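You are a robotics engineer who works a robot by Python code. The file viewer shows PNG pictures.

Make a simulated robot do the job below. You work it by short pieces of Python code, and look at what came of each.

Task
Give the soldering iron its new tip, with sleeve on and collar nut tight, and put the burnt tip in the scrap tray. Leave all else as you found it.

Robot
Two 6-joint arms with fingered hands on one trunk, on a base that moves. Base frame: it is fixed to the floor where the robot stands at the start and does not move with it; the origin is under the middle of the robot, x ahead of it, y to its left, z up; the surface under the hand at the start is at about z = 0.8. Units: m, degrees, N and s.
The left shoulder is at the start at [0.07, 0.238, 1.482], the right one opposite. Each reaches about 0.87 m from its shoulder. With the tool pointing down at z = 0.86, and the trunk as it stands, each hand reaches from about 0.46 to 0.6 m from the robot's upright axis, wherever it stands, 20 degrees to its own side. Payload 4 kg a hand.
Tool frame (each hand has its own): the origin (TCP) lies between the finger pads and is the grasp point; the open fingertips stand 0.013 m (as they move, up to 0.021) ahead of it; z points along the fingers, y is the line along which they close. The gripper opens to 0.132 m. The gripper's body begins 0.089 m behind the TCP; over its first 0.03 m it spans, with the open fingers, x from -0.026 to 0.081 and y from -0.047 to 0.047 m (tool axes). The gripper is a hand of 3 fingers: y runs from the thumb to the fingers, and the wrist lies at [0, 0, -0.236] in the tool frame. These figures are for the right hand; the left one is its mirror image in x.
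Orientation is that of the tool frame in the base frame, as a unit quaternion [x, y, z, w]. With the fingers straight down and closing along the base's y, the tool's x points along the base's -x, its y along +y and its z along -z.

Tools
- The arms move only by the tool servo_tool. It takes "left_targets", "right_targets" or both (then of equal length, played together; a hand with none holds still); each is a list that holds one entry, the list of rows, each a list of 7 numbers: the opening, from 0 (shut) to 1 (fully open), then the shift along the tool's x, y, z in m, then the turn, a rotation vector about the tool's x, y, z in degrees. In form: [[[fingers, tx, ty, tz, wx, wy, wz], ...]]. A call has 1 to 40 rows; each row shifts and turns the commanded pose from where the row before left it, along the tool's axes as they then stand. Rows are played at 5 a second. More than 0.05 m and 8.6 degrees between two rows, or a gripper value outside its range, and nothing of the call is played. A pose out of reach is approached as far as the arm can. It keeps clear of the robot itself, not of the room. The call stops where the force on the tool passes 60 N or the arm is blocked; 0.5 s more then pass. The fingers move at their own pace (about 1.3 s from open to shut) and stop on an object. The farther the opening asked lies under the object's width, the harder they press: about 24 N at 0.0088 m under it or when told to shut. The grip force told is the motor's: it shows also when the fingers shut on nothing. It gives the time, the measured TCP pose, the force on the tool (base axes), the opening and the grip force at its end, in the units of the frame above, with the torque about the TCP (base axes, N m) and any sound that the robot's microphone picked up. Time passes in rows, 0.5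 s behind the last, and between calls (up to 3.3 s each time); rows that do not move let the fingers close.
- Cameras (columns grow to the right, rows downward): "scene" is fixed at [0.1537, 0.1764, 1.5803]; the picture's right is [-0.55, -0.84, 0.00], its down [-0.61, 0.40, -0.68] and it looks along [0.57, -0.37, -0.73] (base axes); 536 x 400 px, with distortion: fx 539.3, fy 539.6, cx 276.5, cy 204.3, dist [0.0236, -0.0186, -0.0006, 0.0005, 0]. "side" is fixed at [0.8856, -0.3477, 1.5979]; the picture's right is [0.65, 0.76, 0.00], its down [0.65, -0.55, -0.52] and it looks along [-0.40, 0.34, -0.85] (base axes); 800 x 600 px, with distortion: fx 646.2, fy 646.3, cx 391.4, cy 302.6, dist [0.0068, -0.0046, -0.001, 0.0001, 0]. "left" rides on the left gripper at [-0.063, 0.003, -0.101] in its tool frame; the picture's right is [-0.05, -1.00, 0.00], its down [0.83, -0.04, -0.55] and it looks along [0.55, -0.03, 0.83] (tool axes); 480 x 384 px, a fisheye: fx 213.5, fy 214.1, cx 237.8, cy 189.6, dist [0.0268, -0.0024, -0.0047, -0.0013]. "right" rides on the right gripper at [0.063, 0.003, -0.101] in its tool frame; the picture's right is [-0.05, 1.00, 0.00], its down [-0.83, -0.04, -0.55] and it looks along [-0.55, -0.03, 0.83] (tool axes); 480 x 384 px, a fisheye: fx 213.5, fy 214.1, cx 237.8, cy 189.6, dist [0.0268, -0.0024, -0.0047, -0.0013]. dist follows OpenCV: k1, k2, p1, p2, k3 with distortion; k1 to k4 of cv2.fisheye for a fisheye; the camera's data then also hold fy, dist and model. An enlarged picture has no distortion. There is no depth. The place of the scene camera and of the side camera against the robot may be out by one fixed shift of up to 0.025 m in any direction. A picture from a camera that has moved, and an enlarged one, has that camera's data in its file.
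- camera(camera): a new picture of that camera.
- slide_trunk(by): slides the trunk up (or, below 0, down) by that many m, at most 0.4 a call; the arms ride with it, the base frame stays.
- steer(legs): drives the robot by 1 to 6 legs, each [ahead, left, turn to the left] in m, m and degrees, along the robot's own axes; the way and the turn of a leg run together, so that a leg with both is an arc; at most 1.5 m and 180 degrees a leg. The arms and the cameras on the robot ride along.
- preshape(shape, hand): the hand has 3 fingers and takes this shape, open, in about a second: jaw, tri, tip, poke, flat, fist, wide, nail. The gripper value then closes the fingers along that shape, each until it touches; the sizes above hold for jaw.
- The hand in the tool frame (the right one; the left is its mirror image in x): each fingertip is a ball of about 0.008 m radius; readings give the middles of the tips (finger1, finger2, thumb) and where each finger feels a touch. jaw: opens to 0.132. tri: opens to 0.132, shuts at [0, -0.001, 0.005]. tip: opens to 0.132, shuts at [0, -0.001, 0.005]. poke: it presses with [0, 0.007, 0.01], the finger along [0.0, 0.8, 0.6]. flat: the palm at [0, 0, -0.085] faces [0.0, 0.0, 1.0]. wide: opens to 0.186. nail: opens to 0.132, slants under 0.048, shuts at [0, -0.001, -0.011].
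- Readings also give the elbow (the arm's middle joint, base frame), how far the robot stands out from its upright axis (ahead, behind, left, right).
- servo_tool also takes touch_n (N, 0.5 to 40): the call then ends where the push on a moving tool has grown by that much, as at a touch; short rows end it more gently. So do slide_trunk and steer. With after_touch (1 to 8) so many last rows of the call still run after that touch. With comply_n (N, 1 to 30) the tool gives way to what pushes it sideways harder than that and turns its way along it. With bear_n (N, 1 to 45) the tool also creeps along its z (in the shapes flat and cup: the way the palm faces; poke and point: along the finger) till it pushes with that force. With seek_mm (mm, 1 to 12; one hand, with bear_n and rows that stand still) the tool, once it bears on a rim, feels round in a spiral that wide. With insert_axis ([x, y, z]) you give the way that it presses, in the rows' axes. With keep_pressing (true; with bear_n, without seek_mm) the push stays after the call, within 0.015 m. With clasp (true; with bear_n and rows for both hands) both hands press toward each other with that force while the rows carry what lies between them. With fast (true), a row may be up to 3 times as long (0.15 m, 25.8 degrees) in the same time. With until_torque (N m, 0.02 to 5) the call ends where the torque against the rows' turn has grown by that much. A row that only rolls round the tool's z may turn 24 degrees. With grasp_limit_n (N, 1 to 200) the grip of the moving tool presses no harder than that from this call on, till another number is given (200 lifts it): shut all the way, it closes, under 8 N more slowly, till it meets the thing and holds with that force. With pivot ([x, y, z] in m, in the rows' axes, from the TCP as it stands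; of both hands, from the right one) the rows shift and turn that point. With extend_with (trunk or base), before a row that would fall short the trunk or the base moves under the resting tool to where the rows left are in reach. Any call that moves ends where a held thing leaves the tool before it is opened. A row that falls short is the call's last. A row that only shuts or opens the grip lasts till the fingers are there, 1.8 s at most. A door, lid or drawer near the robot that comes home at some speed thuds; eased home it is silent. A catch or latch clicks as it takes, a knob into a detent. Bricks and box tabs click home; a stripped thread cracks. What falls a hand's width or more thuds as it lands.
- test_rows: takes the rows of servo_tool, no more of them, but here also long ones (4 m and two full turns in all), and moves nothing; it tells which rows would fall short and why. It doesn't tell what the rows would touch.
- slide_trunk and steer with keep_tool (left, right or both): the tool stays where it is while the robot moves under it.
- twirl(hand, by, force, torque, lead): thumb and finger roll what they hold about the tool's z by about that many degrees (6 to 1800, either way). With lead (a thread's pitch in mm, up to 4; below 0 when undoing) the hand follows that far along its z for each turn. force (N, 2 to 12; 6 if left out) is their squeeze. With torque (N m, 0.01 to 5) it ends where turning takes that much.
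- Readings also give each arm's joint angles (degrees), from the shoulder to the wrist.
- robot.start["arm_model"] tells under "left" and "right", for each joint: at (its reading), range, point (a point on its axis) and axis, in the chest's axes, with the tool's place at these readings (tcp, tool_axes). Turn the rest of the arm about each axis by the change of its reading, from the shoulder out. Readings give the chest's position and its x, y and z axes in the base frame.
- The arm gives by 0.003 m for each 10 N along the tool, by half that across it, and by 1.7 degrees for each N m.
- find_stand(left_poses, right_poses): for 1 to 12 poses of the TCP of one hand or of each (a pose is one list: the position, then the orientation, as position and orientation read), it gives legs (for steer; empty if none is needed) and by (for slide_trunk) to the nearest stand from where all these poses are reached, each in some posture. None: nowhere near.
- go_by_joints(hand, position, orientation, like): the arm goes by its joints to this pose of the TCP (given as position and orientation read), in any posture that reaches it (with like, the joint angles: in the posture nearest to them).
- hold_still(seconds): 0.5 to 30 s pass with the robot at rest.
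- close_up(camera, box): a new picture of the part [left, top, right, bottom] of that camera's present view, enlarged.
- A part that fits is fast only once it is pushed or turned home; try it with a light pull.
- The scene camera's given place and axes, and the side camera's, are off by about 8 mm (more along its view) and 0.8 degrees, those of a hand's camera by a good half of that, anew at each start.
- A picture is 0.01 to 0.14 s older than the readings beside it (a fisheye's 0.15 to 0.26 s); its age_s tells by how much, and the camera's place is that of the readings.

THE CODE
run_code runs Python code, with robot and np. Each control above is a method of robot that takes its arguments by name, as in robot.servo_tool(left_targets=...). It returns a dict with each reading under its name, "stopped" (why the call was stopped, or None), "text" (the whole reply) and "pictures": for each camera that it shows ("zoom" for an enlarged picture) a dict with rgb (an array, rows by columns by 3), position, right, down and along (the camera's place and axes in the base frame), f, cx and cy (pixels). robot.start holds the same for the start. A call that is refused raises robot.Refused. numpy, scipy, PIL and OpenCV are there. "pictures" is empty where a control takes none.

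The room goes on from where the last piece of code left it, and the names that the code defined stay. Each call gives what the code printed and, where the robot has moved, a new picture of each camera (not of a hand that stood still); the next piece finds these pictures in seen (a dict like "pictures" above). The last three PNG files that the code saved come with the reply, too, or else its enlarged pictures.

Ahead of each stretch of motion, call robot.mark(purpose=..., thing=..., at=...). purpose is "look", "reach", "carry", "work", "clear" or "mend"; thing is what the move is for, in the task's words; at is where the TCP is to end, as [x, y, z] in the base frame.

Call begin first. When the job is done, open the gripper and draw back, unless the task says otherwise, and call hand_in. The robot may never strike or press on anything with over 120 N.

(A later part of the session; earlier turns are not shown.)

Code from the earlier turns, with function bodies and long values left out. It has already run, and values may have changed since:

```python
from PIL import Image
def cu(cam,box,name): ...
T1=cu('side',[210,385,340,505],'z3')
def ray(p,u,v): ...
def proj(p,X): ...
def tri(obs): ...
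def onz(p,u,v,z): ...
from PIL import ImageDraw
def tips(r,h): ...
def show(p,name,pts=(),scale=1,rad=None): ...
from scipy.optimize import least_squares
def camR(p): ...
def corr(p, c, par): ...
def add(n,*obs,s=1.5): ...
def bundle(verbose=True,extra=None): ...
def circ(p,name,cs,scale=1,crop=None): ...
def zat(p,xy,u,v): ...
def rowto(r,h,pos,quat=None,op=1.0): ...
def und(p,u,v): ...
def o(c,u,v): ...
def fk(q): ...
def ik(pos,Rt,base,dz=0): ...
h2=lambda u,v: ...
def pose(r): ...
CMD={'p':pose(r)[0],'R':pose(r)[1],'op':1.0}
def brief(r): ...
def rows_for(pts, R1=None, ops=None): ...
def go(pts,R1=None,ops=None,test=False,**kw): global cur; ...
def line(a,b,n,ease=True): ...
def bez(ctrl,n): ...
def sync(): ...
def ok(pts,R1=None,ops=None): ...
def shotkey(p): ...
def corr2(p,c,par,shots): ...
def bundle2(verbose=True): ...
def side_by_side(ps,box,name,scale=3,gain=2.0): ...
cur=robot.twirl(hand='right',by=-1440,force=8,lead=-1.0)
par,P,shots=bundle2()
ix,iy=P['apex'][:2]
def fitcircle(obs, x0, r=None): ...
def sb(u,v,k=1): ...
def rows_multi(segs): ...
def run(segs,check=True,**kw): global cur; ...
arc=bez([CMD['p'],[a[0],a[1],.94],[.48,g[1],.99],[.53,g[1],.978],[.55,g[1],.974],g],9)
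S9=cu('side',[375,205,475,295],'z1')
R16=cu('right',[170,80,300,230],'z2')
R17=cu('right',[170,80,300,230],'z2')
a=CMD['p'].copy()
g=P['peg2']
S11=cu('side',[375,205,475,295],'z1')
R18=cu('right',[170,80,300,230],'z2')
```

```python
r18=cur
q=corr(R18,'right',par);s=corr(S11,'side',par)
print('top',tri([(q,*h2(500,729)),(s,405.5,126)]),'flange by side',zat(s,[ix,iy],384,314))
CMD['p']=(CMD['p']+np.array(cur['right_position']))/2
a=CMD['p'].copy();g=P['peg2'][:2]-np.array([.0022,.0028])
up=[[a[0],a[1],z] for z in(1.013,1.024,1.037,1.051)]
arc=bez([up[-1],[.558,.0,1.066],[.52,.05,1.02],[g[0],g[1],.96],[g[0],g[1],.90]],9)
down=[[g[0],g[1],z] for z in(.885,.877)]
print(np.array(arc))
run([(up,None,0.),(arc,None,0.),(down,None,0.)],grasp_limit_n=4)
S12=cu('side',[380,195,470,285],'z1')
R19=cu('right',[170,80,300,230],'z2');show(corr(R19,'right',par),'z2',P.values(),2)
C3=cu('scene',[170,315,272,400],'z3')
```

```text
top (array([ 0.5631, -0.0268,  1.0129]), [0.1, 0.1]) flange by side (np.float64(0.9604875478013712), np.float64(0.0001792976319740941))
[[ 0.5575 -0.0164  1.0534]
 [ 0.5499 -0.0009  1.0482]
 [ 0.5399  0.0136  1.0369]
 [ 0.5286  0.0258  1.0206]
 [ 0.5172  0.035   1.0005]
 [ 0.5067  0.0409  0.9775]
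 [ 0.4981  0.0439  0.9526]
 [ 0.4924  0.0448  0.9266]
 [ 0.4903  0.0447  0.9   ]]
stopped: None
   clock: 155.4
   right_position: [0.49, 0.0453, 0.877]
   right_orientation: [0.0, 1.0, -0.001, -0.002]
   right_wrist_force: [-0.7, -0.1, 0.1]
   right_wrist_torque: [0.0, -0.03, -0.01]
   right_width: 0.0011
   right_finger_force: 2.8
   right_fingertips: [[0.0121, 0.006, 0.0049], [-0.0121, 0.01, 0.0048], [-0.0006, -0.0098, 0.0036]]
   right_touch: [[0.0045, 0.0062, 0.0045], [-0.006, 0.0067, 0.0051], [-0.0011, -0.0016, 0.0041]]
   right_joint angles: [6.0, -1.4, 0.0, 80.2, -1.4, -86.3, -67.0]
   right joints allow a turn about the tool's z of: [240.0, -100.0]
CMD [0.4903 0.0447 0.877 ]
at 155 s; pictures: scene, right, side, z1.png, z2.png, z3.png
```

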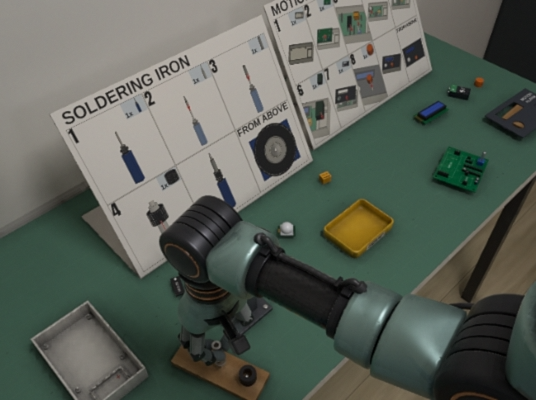

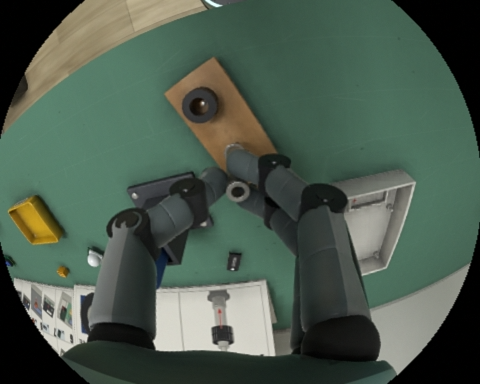

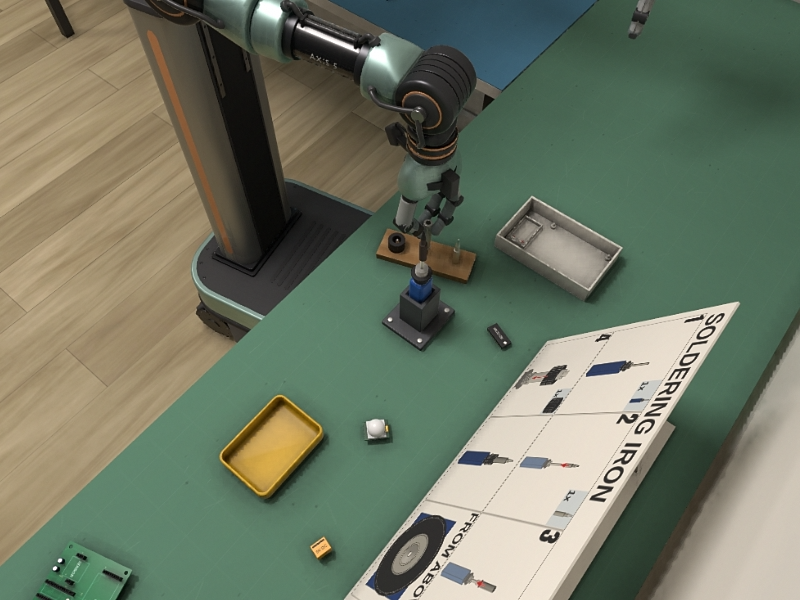

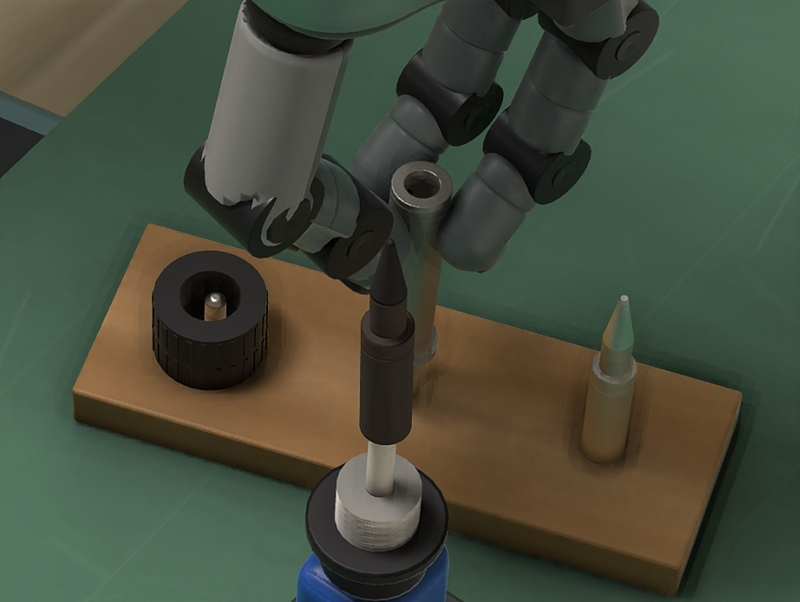

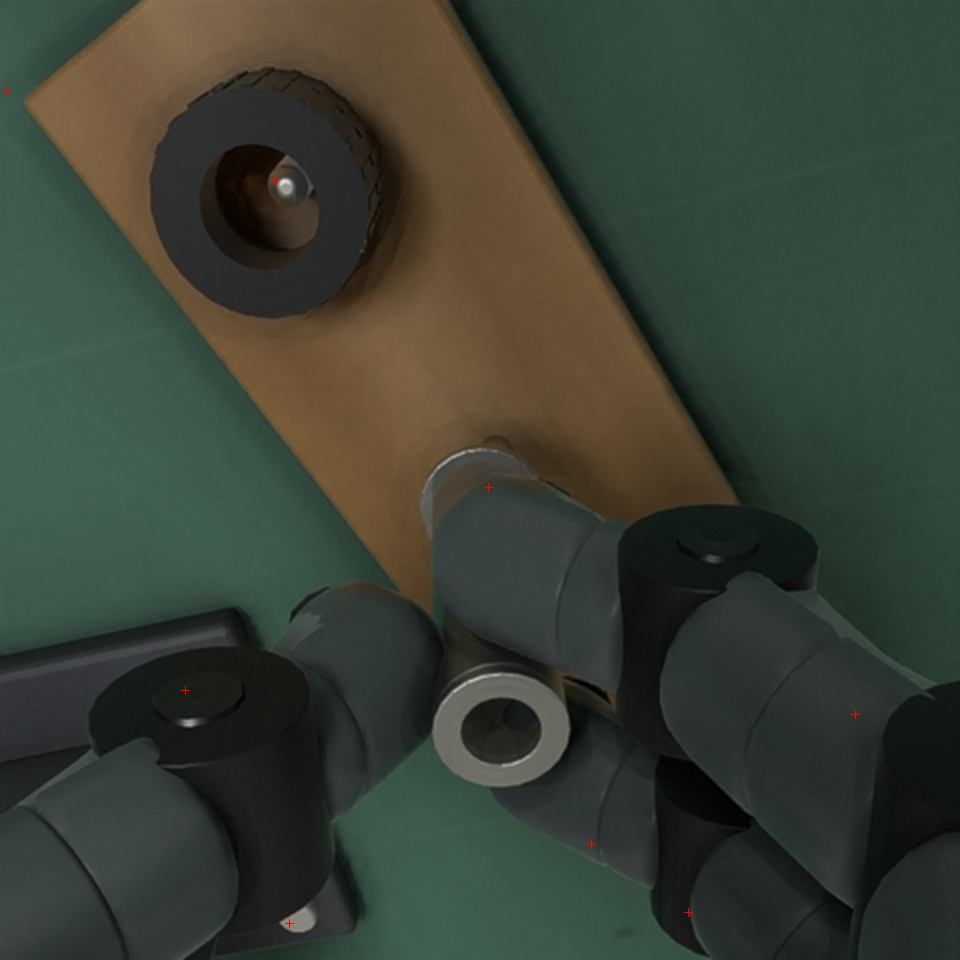

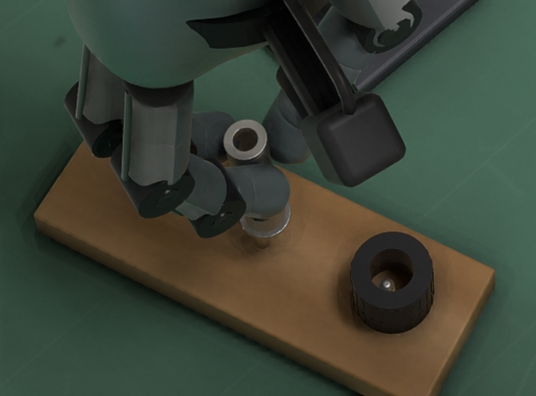

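```python
def localize(obs,verbose=True):
    # obs: (name,pic,u,v) from one rest pose of the hand camera
    k=shotkey(obs[0][1])
    def f(s):
        r=[]
        for n,p,u,v in obs: r+=list((proj(corr2(p,'right',par,{k:s}),P[n])-[u,v])/1.2)
        return np.r_[r,s[:3]/.0008,s[3:]/np.radians(.15)]
    s=least_squares(f,np.zeros(6),x_scale=.001)
    shots[k]=s.x
    if verbose: print('shot',s.x[:3]*1000,np.degrees(s.x[3:]),'res',np.round(s.fun[:-6],1))
    return np.array(cur['right_position'])+s.x[:3]
H=lambda p:corr2(p,'right',par,shots)
pt=localize([('peg3',R19,*h2(287,187)),('b2',R19,*h2(24,102)),('sC',R19,*h2(298,915))]);print(pt)
c3=corr(C3,'scene',par);s12=corr(S12,'side',par)
print(tri([(H(R19),*h2(481,505)),(c3,266,216)]),tri([(H(R19),*h2(501,729)),(c3,245,139),(s12,421,184)]),P['peg2'])
print(onz(H(R19),*h2(481,505),.8325),onz(c3,266,216,.8325))
ob=[(H(R19),*h2(*uv)) for uv in[(151,195),(190,112),(250,87),(340,130),(369,205),(330,300),(270,317),(185,282)]]+[(s12,*uv) for uv in[(154,293),(210,252),(268,297),(210,343)]]
NUT=fitcircle(ob,[.453,.023,.831]);print(NUT)
print('burnt apex',zat(s12,[ix,iy],391,241),'bottom',zat(s12,[ix,iy],385,424),'shoulder',zat(s12,[ix,iy],388,328),'thread top',zat(s12,[ix,iy],379,487))
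```

```text
shot [-1.1859 -0.9483  1.9861] [-0.0865 -0.0743 -0.0339] res [-0.  -0.1 -0.5 -1.2  0.   2.1]
[0.4888 0.0444 0.879 ]
(array([0.4938, 0.0452, 0.828 ]), [0.7, 0.7]) (array([0.4915, 0.0486, 0.8849]), [0.5, 0.5, 0.3]) [0.4925 0.0475 0.8275]
[0.4925 0.0455 0.8325] [0.491  0.046  0.8325]
(array([0.4553, 0.0222, 0.8317, 0.0125]), array([ 0.02, -0.33,  0.09,  0.25, -0.06, -0.01, -0.23,  0.35,  0.05, -0.08,  0.02, -0.07]))
burnt apex (np.float64(1.0012012459029478), np.float64(0.00017125981699975783)) bottom (np.float64(0.9471453909317246), np.float64(0.00018192591423606035)) shoulder (np.float64(0.9763119910215783), np.float64(0.0001761712073670783)) thread top (np.float64(0.9268604111294152), np.float64(0.00018593572837327405))
at 155 s; pictures: none, as the robot has not moved
```

```python
a=CMD['p'].copy()
run([([[a[0]+.0004,a[1]+.0015,a[2]-d] for d in(.002,.006,.010,.014,.017,.019,.021,.023,.025)],None,0.)],touch_n=2.0)
S13=cu('side',[380,195,470,285],'z1')
C4=cu('scene',[170,315,272,400],'z3')
```

```text
stopped: stopped in row 8 (right hand): the force on the tool changed by as much as was asked; the commanded pose now lies on the row's line, as far along as the tool got
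   clock: 157.6
   right_position: [0.4895, 0.0463, 0.8585]
   right_orientation: [0.0, 1.0, -0.001, -0.002]
   right_wrist_force: [-0.4, -0.4, -0.1]
   right_wrist_torque: [-0.01, 0.0, 0.0]
   right_width: 0.001
   right_finger_force: 2.9
   right_fingertips: [[0.0121, 0.006, 0.0049], [-0.0121, 0.01, 0.0048], [-0.0006, -0.0098, 0.0036]]
   right_touch: [[0.0049, 0.0048, 0.0046], [-0.0065, 0.0053, 0.0052], [-0.0014, -0.0018, 0.0033]]
   right_joint angles: [7.0, -1.5, 0.0, 75.6, -1.6, -82.6, -66.9]
   right joints allow a turn about the tool's z of: [240.0, -100.0]
   stopped in row 8 (right hand): the force on the tool changed by as much as was asked; the commanded pose now lies on the row's line, as far along as the tool got
CMD [0.4907 0.0462 0.852 ]
at 158 s; pictures: scene, right, side, z1.png, z3.png
```

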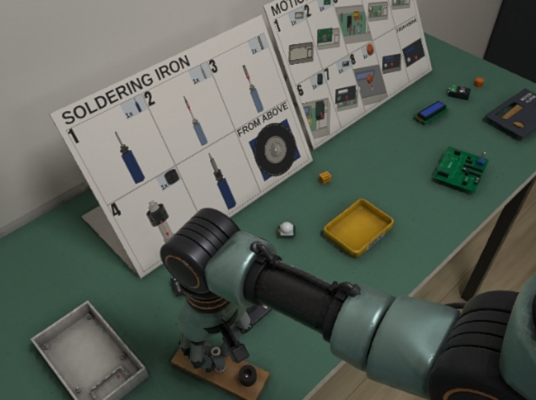

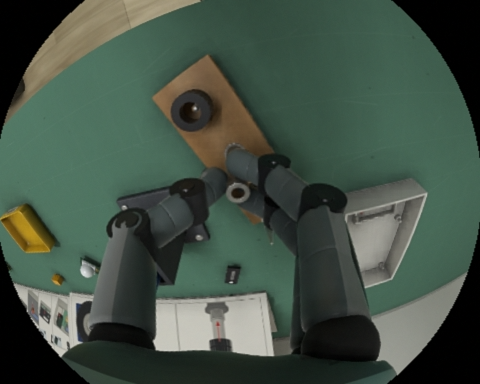

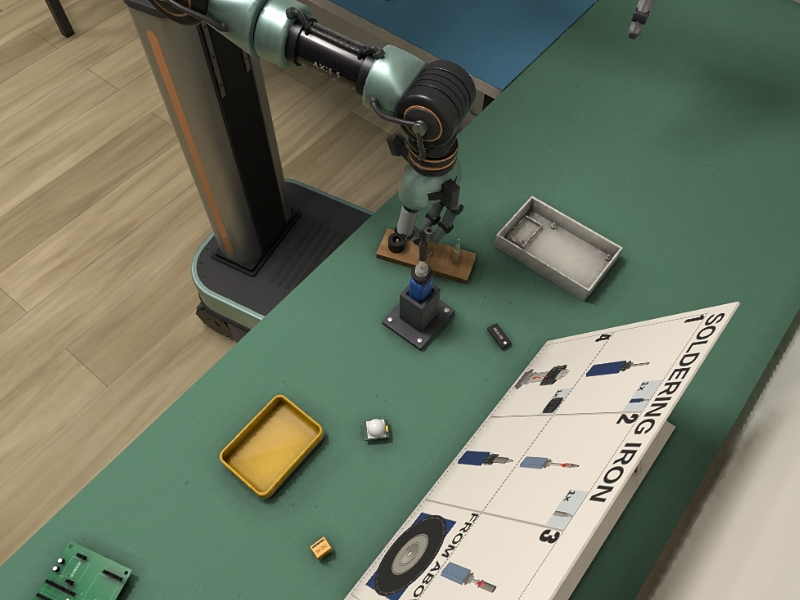

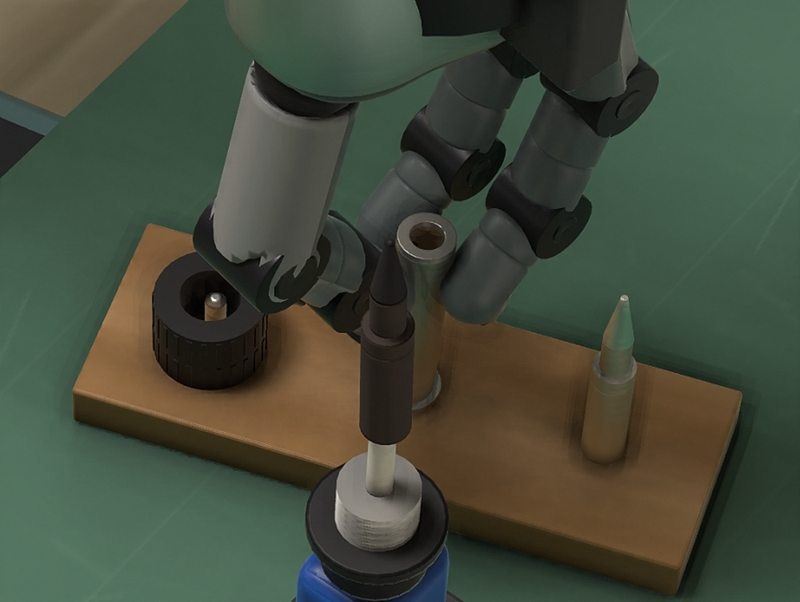

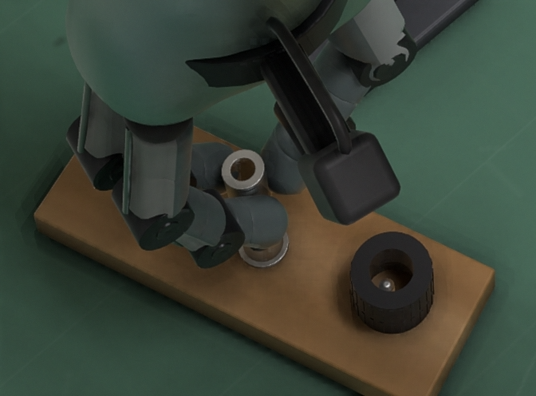

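```python
CMD['p']=np.array([0.490,0.0462,0.8575])
a=CMD['p'].copy()
robot.mark(purpose='clear',thing='sleeve',at=[float(a[0]),float(a[1]),0.885])
run([([a],None,.2),([[a[0],a[1],z] for z in(.866,.884)],None,.2)])
g=np.array([ix+.006,iy+.001,.973])
robot.mark(purpose='reach',thing='burnt tip',at=list(map(float,g)))
arc=bez([CMD['p'],[a[0],a[1]-.01,.94],[.49,g[1]-.01,.98],[.53,g[1],.975],[.557,g[1],.973],g],8)
print(np.array(arc))
run([(arc,None,[.22]*6+[.18,.14])])
S14=cu('side',[375,205,475,295],'z1');show(corr(S14,'side',par),'z1',tips(cur,'right'),1,rad=.008)
R20=cu('right',[170,80,300,230],'z2');show(corr(R20,'right',par),'z2',P.values(),2)
C5=cu('scene',[190,205,285,285],'z3');show(corr(C5,'scene',par),'z3',tips(cur,'right'),1.5,rad=.008)
```

```text
stopped: None
   clock: 159.5
   right_position: [0.4893, 0.046, 0.8842]
   right_orientation: [0.0, 1.0, -0.001, -0.001]
   right_wrist_force: [0.8, -0.5, -0.4]
   right_wrist_torque: [-0.01, -0.01, -0.04]
   right_width: 0.0266
   right_finger_force: 0.0
   right_fingertips: [[0.0122, 0.0215, 0.0053], [-0.0122, 0.0225, 0.0053], [-0.0004, -0.0229, 0.0038]]
   right_joint angles: [5.8, -1.6, 0.0, 81.8, -1.6, -87.6, -67.1]
   right joints allow a turn about the tool's z of: [240.0, -100.0]
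CMD [0.49   0.0462 0.884 ]
[[ 0.4907  0.0326  0.916 ]
 [ 0.4946  0.0125  0.9408]
 [ 0.503  -0.0057  0.9579]
 [ 0.5155 -0.0184  0.9679]
 [ 0.5305 -0.0251  0.9724]
 [ 0.5459 -0.0274  0.9736]
 [ 0.5595 -0.0276  0.9733]
 [ 0.5695 -0.0275  0.973 ]]
stopped: None
   clock: 161.6
   right_position: [0.5721, -0.0272, 0.973]
   right_orientation: [0.0, 1.0, -0.001, -0.002]
   right_wrist_force: [0.2, -0.3, -0.5]
   right_wrist_torque: [-0.02, -0.02, -0.03]
   right_width: 0.0202
   right_finger_force: 0.0
   right_fingertips: [[0.0121, 0.017, 0.0047], [-0.012, 0.0165, 0.0056], [0.0001, -0.0181, 0.0035]]
   right_joint angles: [14.6, 13.3, 0.0, 85.1, 13.1, -99.9, -68.4]
   right joints allow a turn about the tool's z of: [240.0, -100.0]
CMD [ 0.5695 -0.0275  0.973 ]
at 162 s; pictures: scene, right, side, z1.png, z2.png, z3.png
```

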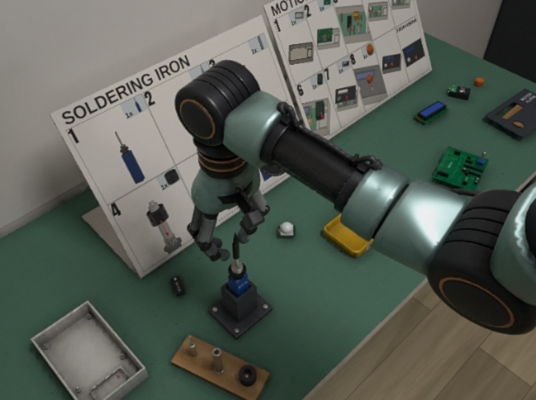

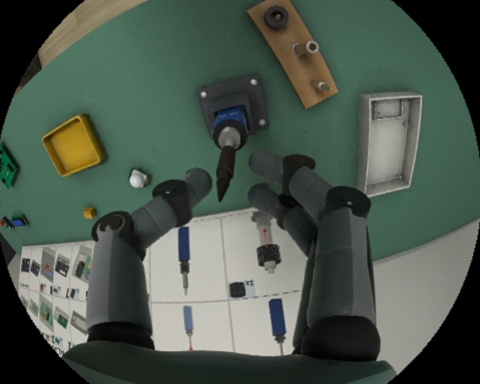

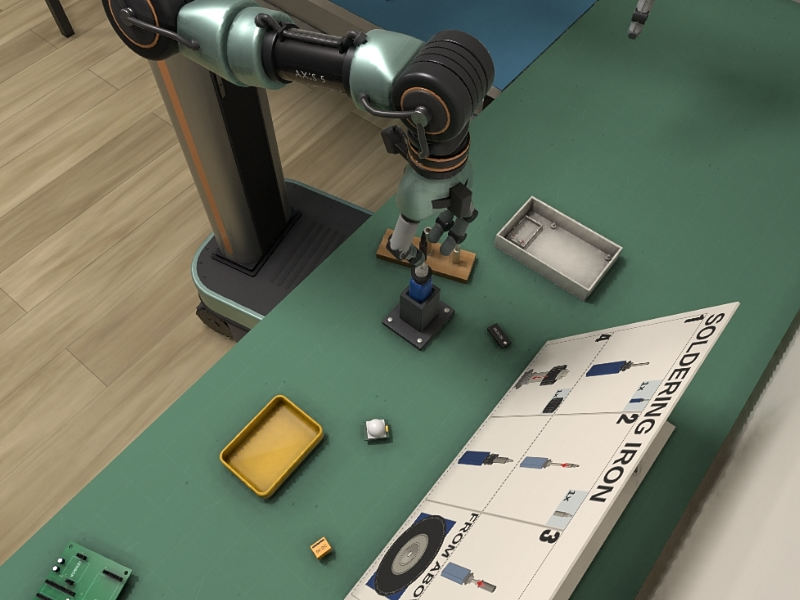

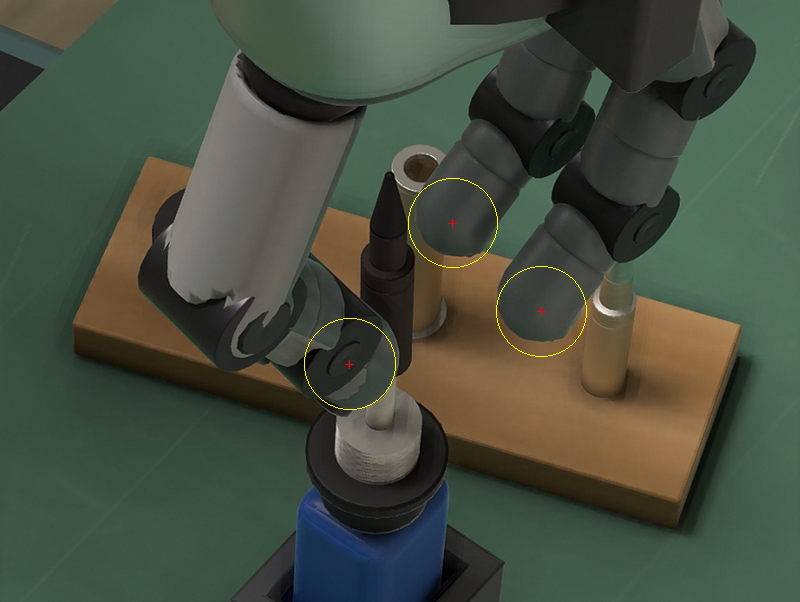

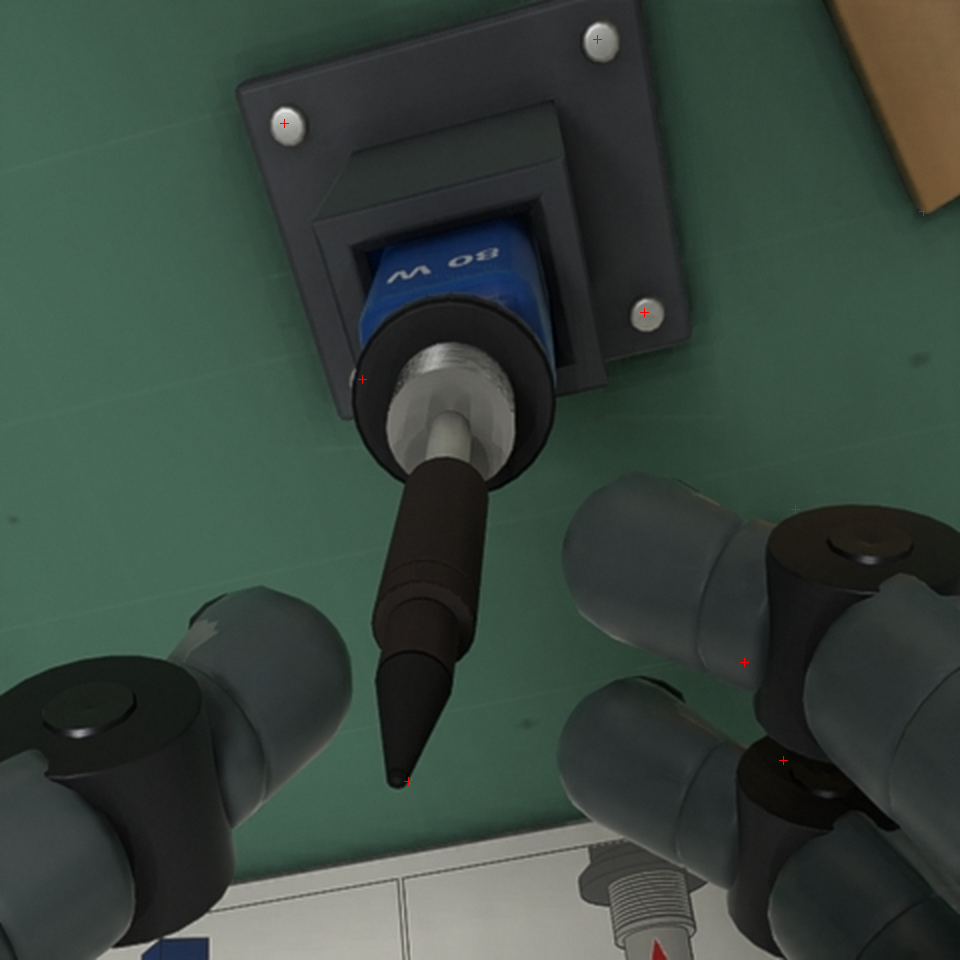

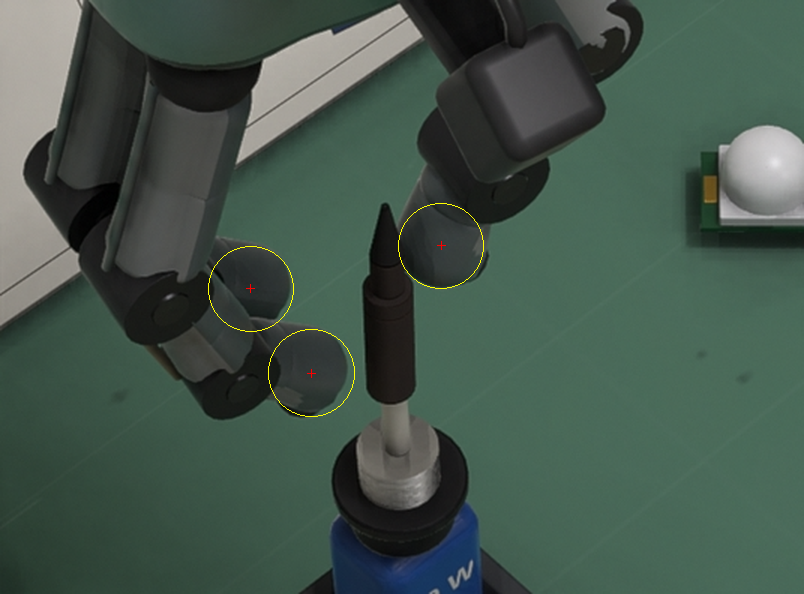

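```python
r20=cur
pt=localize([('sA',R20,*h2(288,126)),('sD',R20,*h2(601,42)),('sC',R20,*h2(647,314))]);print(pt)
c5=corr(C5,'scene',par);s14=corr(S14,'side',par)
k15=lambda u,v:((u+.5)/1.5-.5,(v+.5)/1.5-.5)
ap=tri([(H(R20),*h2(398,778)),(s14,390,175),(c5,*k15(385,206))]);print('apex',ap)
sh=tri([(H(R20),*h2(424,630)),(s14,387.5,260),(c5,*k15(387,295))]);print('shoulder',sh)
rb=tri([(H(R20),*h2(450,432)),(s14,379,419),(c5,*k15(397,445))]);print('rod base',rb)
R=pose(cur)[1];print(R.inv().apply(sh[0]-pt))
```

```text
shot [-0.3144 -0.4266 -0.0125] [-0.0414  0.0299 -0.0009] res [-0.1 -0.2 -0.2 -0.1  0.   0.1]
[ 0.5718 -0.0276  0.973 ]
apex (array([ 0.5629, -0.0296,  1.0014]), [0.2, 0.1, 0.2])
shoulder (array([ 0.5633, -0.0289,  0.9767]), [1.1, 0.3, 1.0])
rod base (array([ 0.5637, -0.0288,  0.9278]), [0.2, 0.2, 0.2])
[ 0.0085 -0.0013 -0.0037]
at 162 s; pictures: none, as the robot has not moved
```

```python
a=CMD['p'].copy();b=a+[-.002,0,0]
run([([b],None,.11),([b],None,0.)],grasp_limit_n=5)
S15=cu('side',[375,205,475,295],'z1')
R21=cu('right',[170,80,300,230],'z2');show(corr(R21,'right',par),'z2',P.values(),2)
C6=cu('scene',[190,205,285,285],'z3');show(C6,'z3',[],1.5)
```

```text
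stopped: None
   clock: 163.5
   right_position: [0.5692, -0.026, 0.9737]
   right_orientation: [0.0, 1.0, -0.001, -0.002]
   right_wrist_force: [0.6, -1.1, 0.4]
   right_wrist_torque: [-0.01, -0.02, 0.05]
   right_width: 0.0008
   right_finger_force: 5.2
   right_fingertips: [[0.0116, 0.0089, 0.0057], [-0.0111, 0.0052, 0.0032], [0.0004, -0.009, 0.0039]]
   right_touch: [[0.008, 0.0044, 0.0058], -, [0.0042, -0.0027, 0.0045]]
   right_joint angles: [14.2, 13.2, 0.0, 85.5, 13.0, -99.9, -68.3]
   right joints allow a turn about the tool's z of: [240.0, -100.0]
CMD [ 0.5675 -0.0275  0.973 ]
at 163 s; pictures: scene, right, side, z1.png, z2.png, z3.png
```

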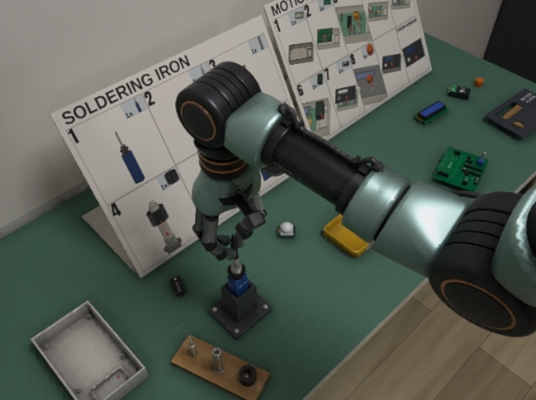

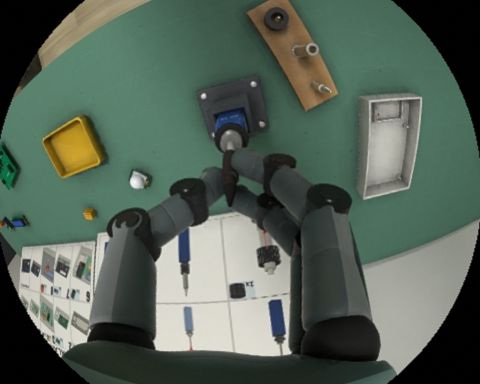

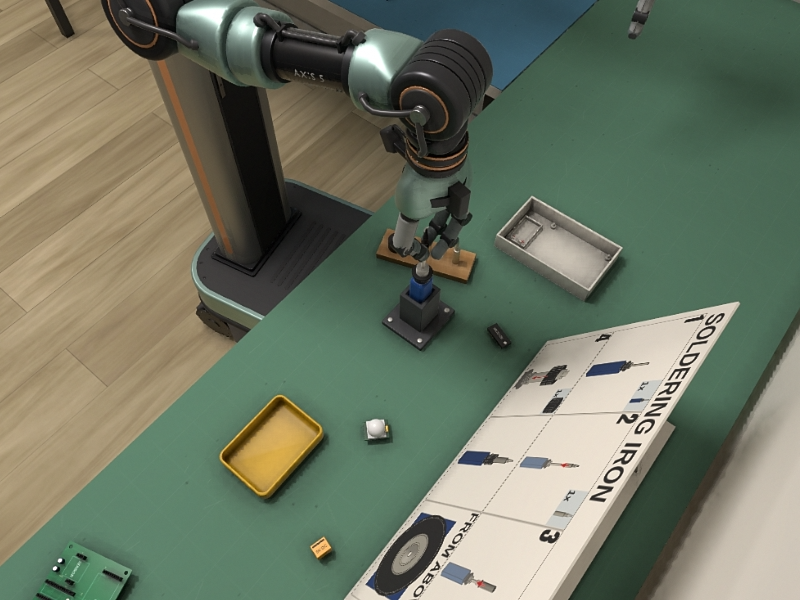

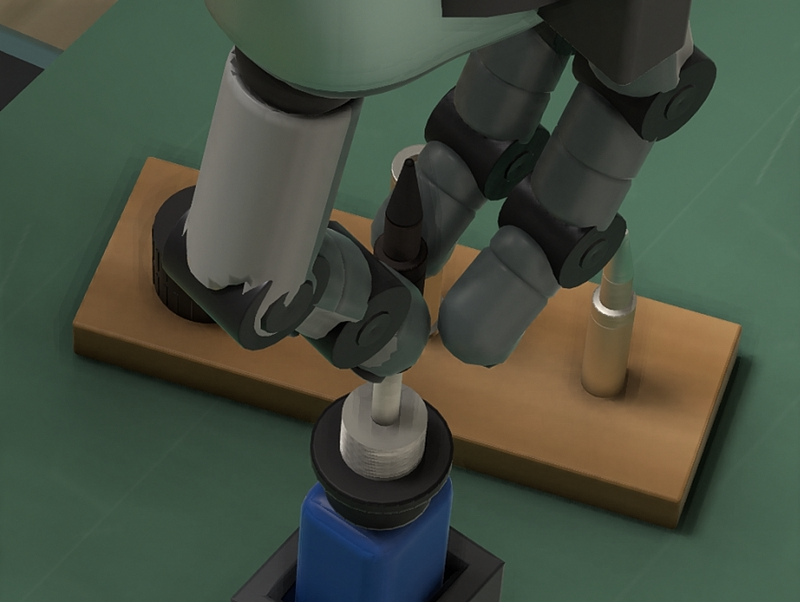

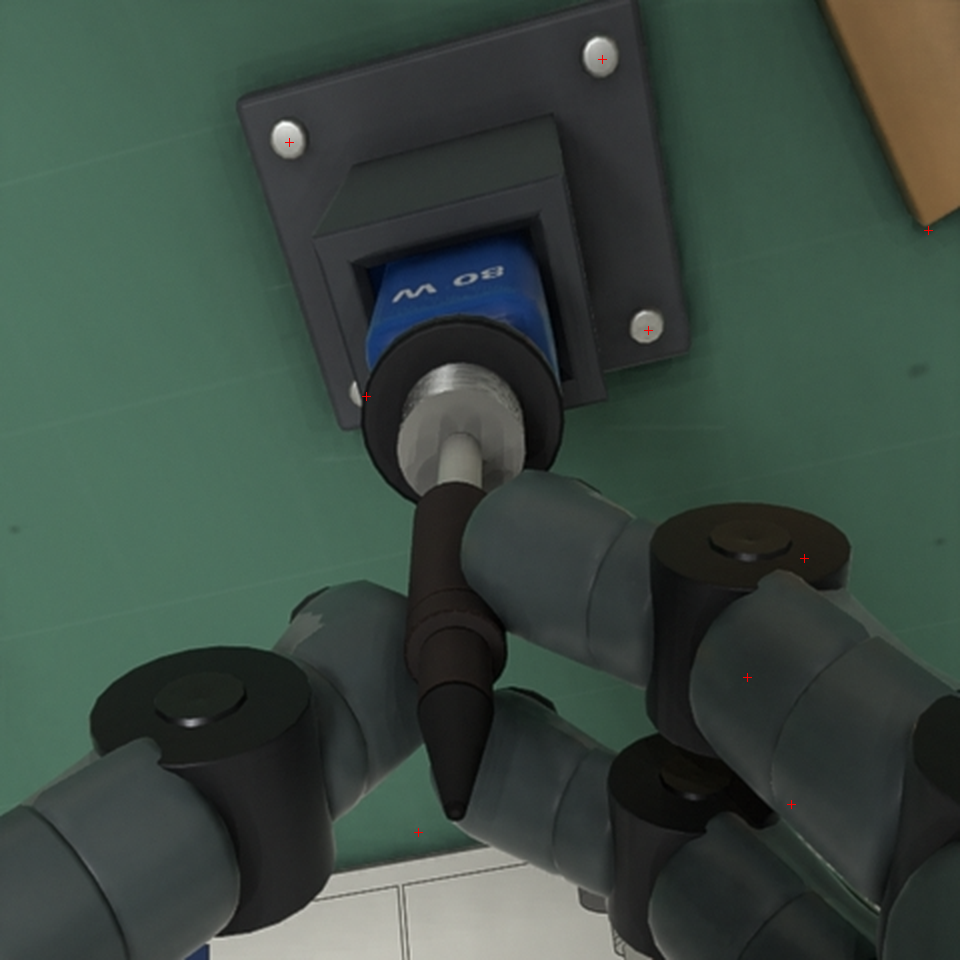

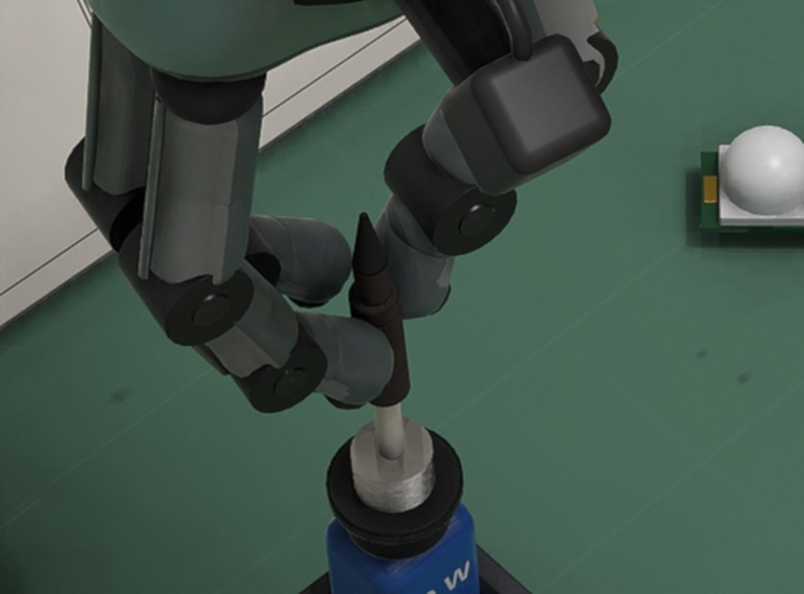

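```python
r21=cur
pt=localize([('sA',R21,*h2(288,139)),('sD',R21,*h2(601,56)),('sC',R21,*h2(647,326))]);print(pt)
c6=corr(C6,'scene',par);s15=corr(S15,'side',par)
ap=tri([(H(R21),*h2(456,810)),(s15,410,162),(c6,*k15(364,215))]);print('apex',ap)
rb=tri([(H(R21),*h2(460,453)),(s15,385,415),(c6,*k15(391,448))]);print('rod base',rb)
print('tray',[tri([o('side',*a_),o('scene',*b_)]) for a_,b_ in[((280,395),(323,232)),((325,433),(361,198)),((265,496),(394,221))]])
T1c=corr(T1,'side',par)
cn=np.array([onz(T1c,u,v,.821) for u,v in[(425,45),(645,222),(338,560),(115,358)]]);tray=cn.mean(0);print(cn,tray)
a=CMD['p'].copy()
robot.mark(purpose='carry',thing='burnt tip',at=[float(tray[0]),float(tray[1]),0.833])
run([([[a[0],a[1]-dy,a[2]+d] for dy,d in((.001,.001),(.002,.004),(.0024,.010),(.0024,.018),(.0024,.027),(.0024,.036))],None,0.)],grasp_limit_n=5)
S16=cu('side',[375,205,475,295],'z1')
R22=cu('right',[170,80,300,230],'z2');show(corr(R22,'right',par),'z2',P.values(),2)
C7=cu('scene',[190,205,285,285],'z3');show(C7,'z3',[],1.5)
```

```text
shot [0.4773 0.1871 0.1891] [ 0.0219 -0.0487 -0.0082] res [-0.  -0.   0.  -0.   0.2  0.4]
[ 0.5697 -0.0258  0.9739]
apex (array([ 0.5629, -0.0252,  1.0013]), [0.4, 0.2, 0.2])
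rod base (array([ 0.5636, -0.0275,  0.9278]), [0.3, 0.1, 0.3])
tray [(array([ 0.5762, -0.23  ,  0.8609]), [26.3, 26.3]), (array([ 0.6191, -0.2668,  0.8825]), [33.4, 33.4]), (array([ 0.6027, -0.3548,  0.7795]), [29.9, 29.9])]
[[ 0.5416 -0.2468  0.821 ]
 [ 0.6159 -0.2321  0.821 ]
 [ 0.6363 -0.3375  0.821 ]
 [ 0.5609 -0.3517  0.821 ]] [ 0.5887 -0.292   0.821 ]
stopped: None
   clock: 165.1
   right_position: [0.5697, -0.031, 1.0086]
   right_orientation: [0.0, 1.0, 0.0, -0.002]
   right_wrist_force: [-1.0, 0.3, -0.6]
   right_wrist_torque: [0.03, 0.03, -0.01]
   right_width: 0.0002
   right_finger_force: 5.0
   right_fingertips: [[0.0116, 0.0089, 0.0057], [-0.0111, 0.0052, 0.0032], [0.0004, -0.009, 0.0039]]
   right_touch: [[0.0068, 0.0051, 0.0051], -, [0.0044, -0.0026, 0.0043]]
   right_joint angles: [14.8, 15.0, 0.0, 90.9, 15.0, -105.7, -67.1]
   right joints allow a turn about the tool's z of: [240.0, -100.0]
CMD [ 0.5675 -0.0299  1.009 ]
at 165 s; pictures: scene, right, side, z1.png, z2.png, z3.png
```

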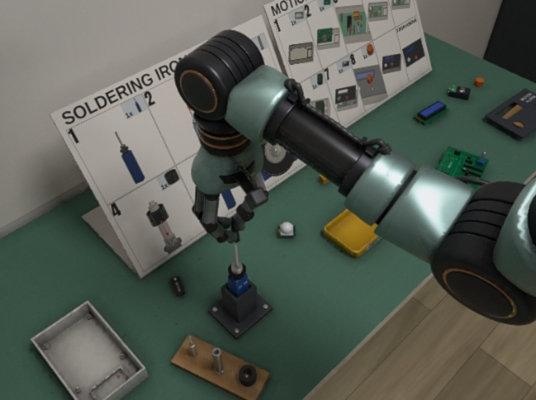

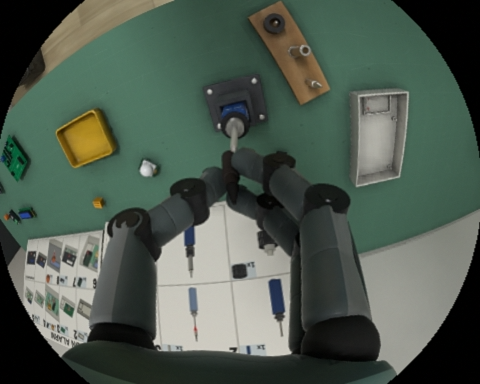

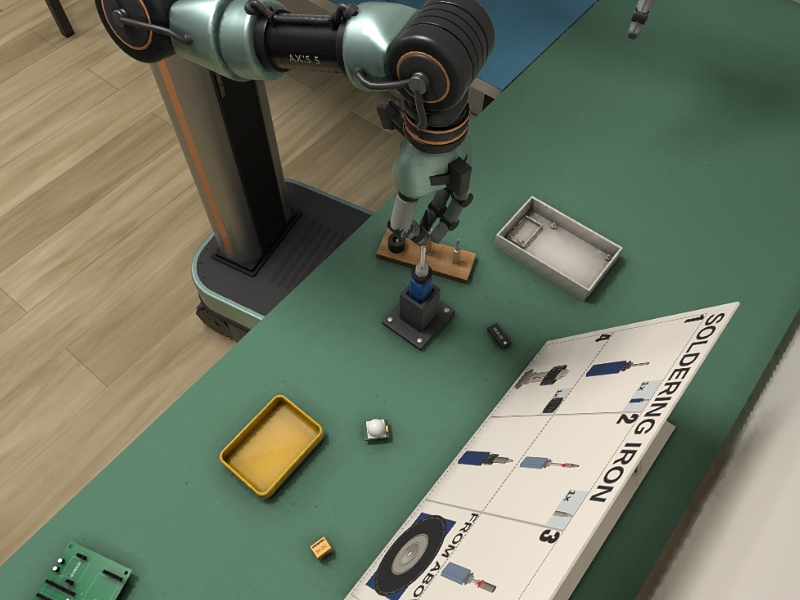

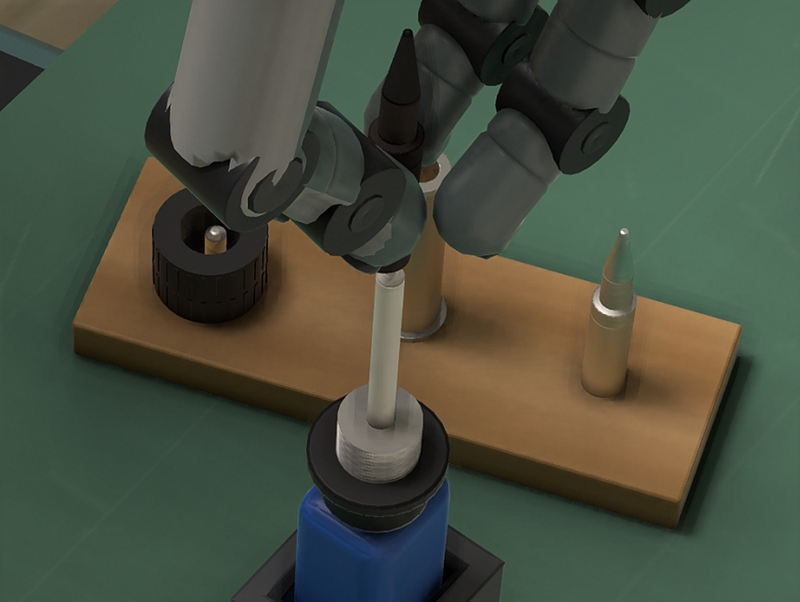

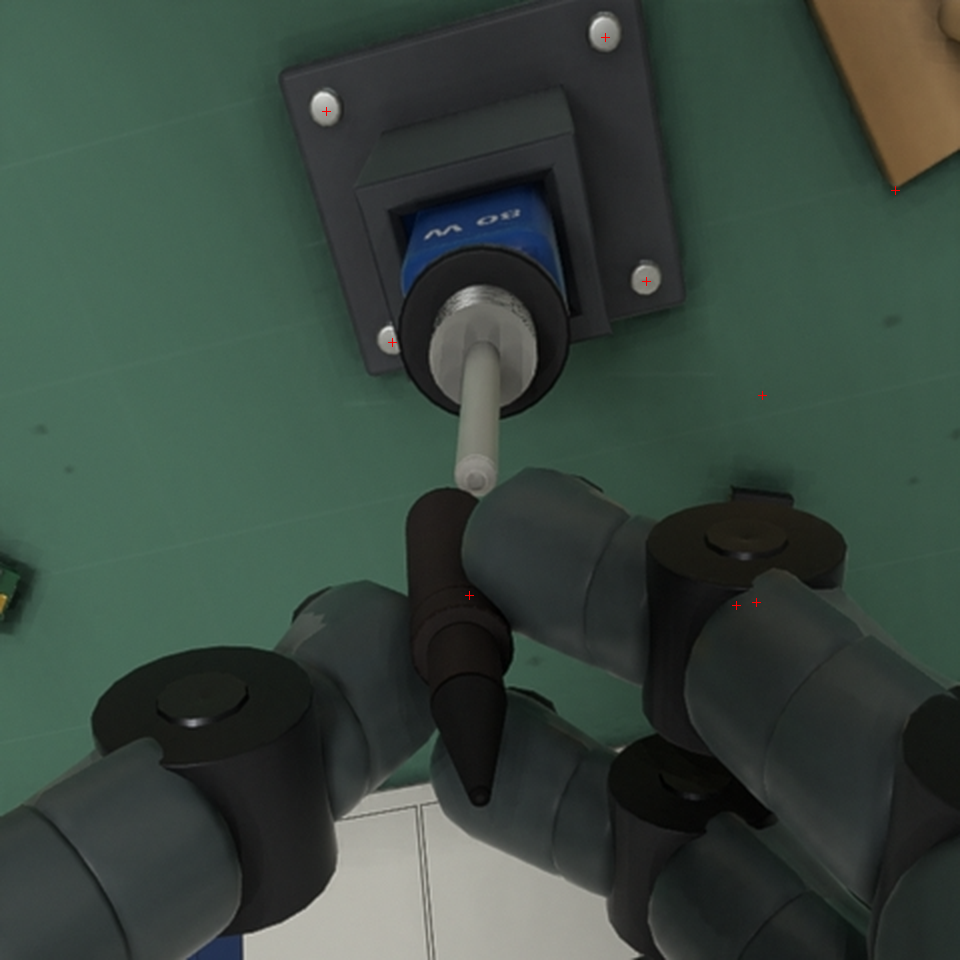

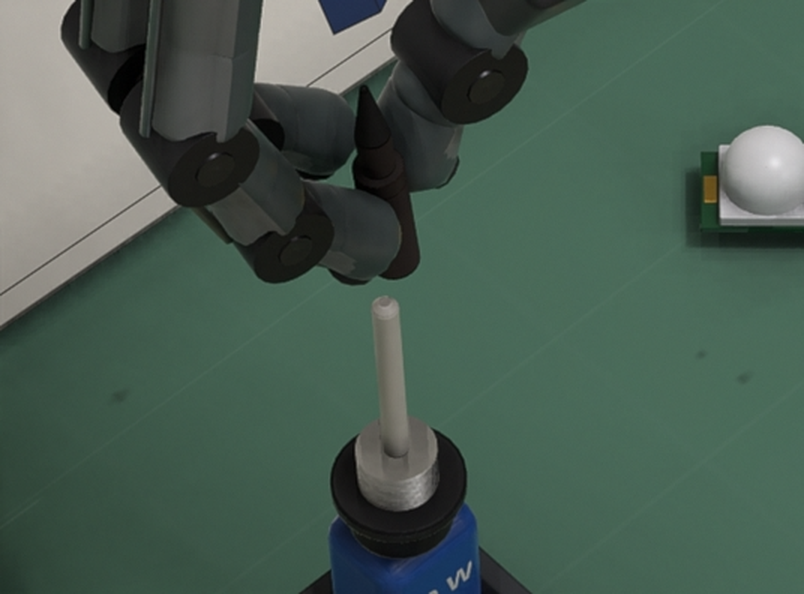

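```python
r22=cur
pt=localize([('sA',R22,*h2(325,106)),('sD',R22,*h2(604,32)),('sC',R22,*h2(646,278))]);print(pt)
c7=corr(C7,'scene',par);s16=corr(S16,'side',par)
ap=tri([(H(R22),*h2(480,796)),(s16,408,32),(c7,*k15(365,88))]);print('apex',ap)
rt=tri([(H(R22),*h2(476,481)),(s16,390,273),(c7,*k15(386,302))]);print('rod top',rt)
rb=tri([(H(R22),*h2(483,358)),(s16,381,418),(c7,*k15(396,446))]);print('rod base',rb)
def cylpts(A,B,segs,n=24):
    # circles along axis from bottom B to apex A; segs: (height from the bottom, radius)
    d=(A-B)/np.linalg.norm(A-B);e1=np.cross(d,[0,1,0]);e1/=np.linalg.norm(e1);e2=np.cross(d,e1)
    return [B+d*h+r*(np.cos(t)*e1+np.sin(t)*e2) for h,r in segs for t in np.linspace(0,2*np.pi,n,endpoint=False)]
def dots(p,name,pts,scale=1,crop=None,gain=1.6):
    im=Image.fromarray((255*(p['rgb']/255.)**(1/gain)).astype('uint8'));im=im.resize((int(im.width*scale),int(im.height*scale)),Image.LANCZOS)
    d=ImageDraw.Draw(im)
    for X in pts:
        u,v=(proj(p,X)+.5)*scale-.5;d.ellipse([u-1,v-1,u+1,v+1],fill=(255,0,0))
    if crop: im=im.crop([int(c*scale) for c in crop])
    im.save(name+'.png')
def fitaxis(A,edges,L=.0543,r=.0046,B0=None):
    # A: apex; edges: (pic,u,v,r) silhouette points of a cylinder of radius r about the axis
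    def f(x):
        d=np.array([x[0],x[1],1]);d/=np.linalg.norm(d);out=[]
        for p,u,v,rr in edges:
            o_,w=ray(p,u,v);n=np.cross(w,d);n/=np.linalg.norm(n);out.append((abs((A-o_)@n)-rr)*1000)
        return out
    s=least_squares(f,B0 if B0 is not None else [0,0],x_scale=.01);d=np.array([*s.x,1]);d/=np.linalg.norm(d)
    return d,A-L*d,np.round(s.fun,2)
d,B,e=fitaxis(ap[0],[(H(R22),*h2(406,530),.0046),(H(R22),*h2(410,600),.0046),(H(R22),*h2(512,640),.0046),(c7,*k15(419,255),.0046),(c7,*k15(412,215),.0046),(s16,369,135,.0046),(s16,425,135,.0046)])
print(d,np.degrees(np.arccos(d[2])),B,e)
R=pose(cur)[1];print('tool frame: axis',R.inv().apply(d),'bottom',R.inv().apply(B-pt),'grip',R.inv().apply(B+.021*d-pt))
pts=cylpts(ap[0],B,[(0,.0046),(.027,.0046),(.039,.0032)])
dots(H(R22),'z1',pts,4,[170,200,310,420]);dots(s16,'z2',pts,3,[330,10,480,320]);dots(c7,'z3',pts,5,[210,40,310,230])
TIPD=R.inv().apply(d);TIPB=R.inv().apply(B-pt)
```

```text
shot [0.6466 0.1326 0.0405] [ 0.0148 -0.0769  0.004 ] res [ 0.2  0.4  0.1  0.1 -0.1 -0. ]
[ 0.5703 -0.0309  1.0086]
apex (array([ 0.5621, -0.0266,  1.0366]), [0.4, 0.2, 0.3])
rod top (array([ 0.5638, -0.0285,  0.9732]), [0.4, 0.2, 0.3])
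rod base (array([ 0.5637, -0.0284,  0.9278]), [0.2, 0.1, 0.1])
[-0.0424  0.087   0.9953] 5.553294322670716 [ 0.5644 -0.0314  0.9826] [ 0.11 -0.08  0.   -0.03 -0.08  0.15  0.05]
tool frame: axis [ 0.0464  0.087  -0.9951] bottom [ 0.0058 -0.0005  0.0261] grip [0.0068 0.0013 0.0052]
at 165 s; pictures: z1.png, z2.png, z3.png
```

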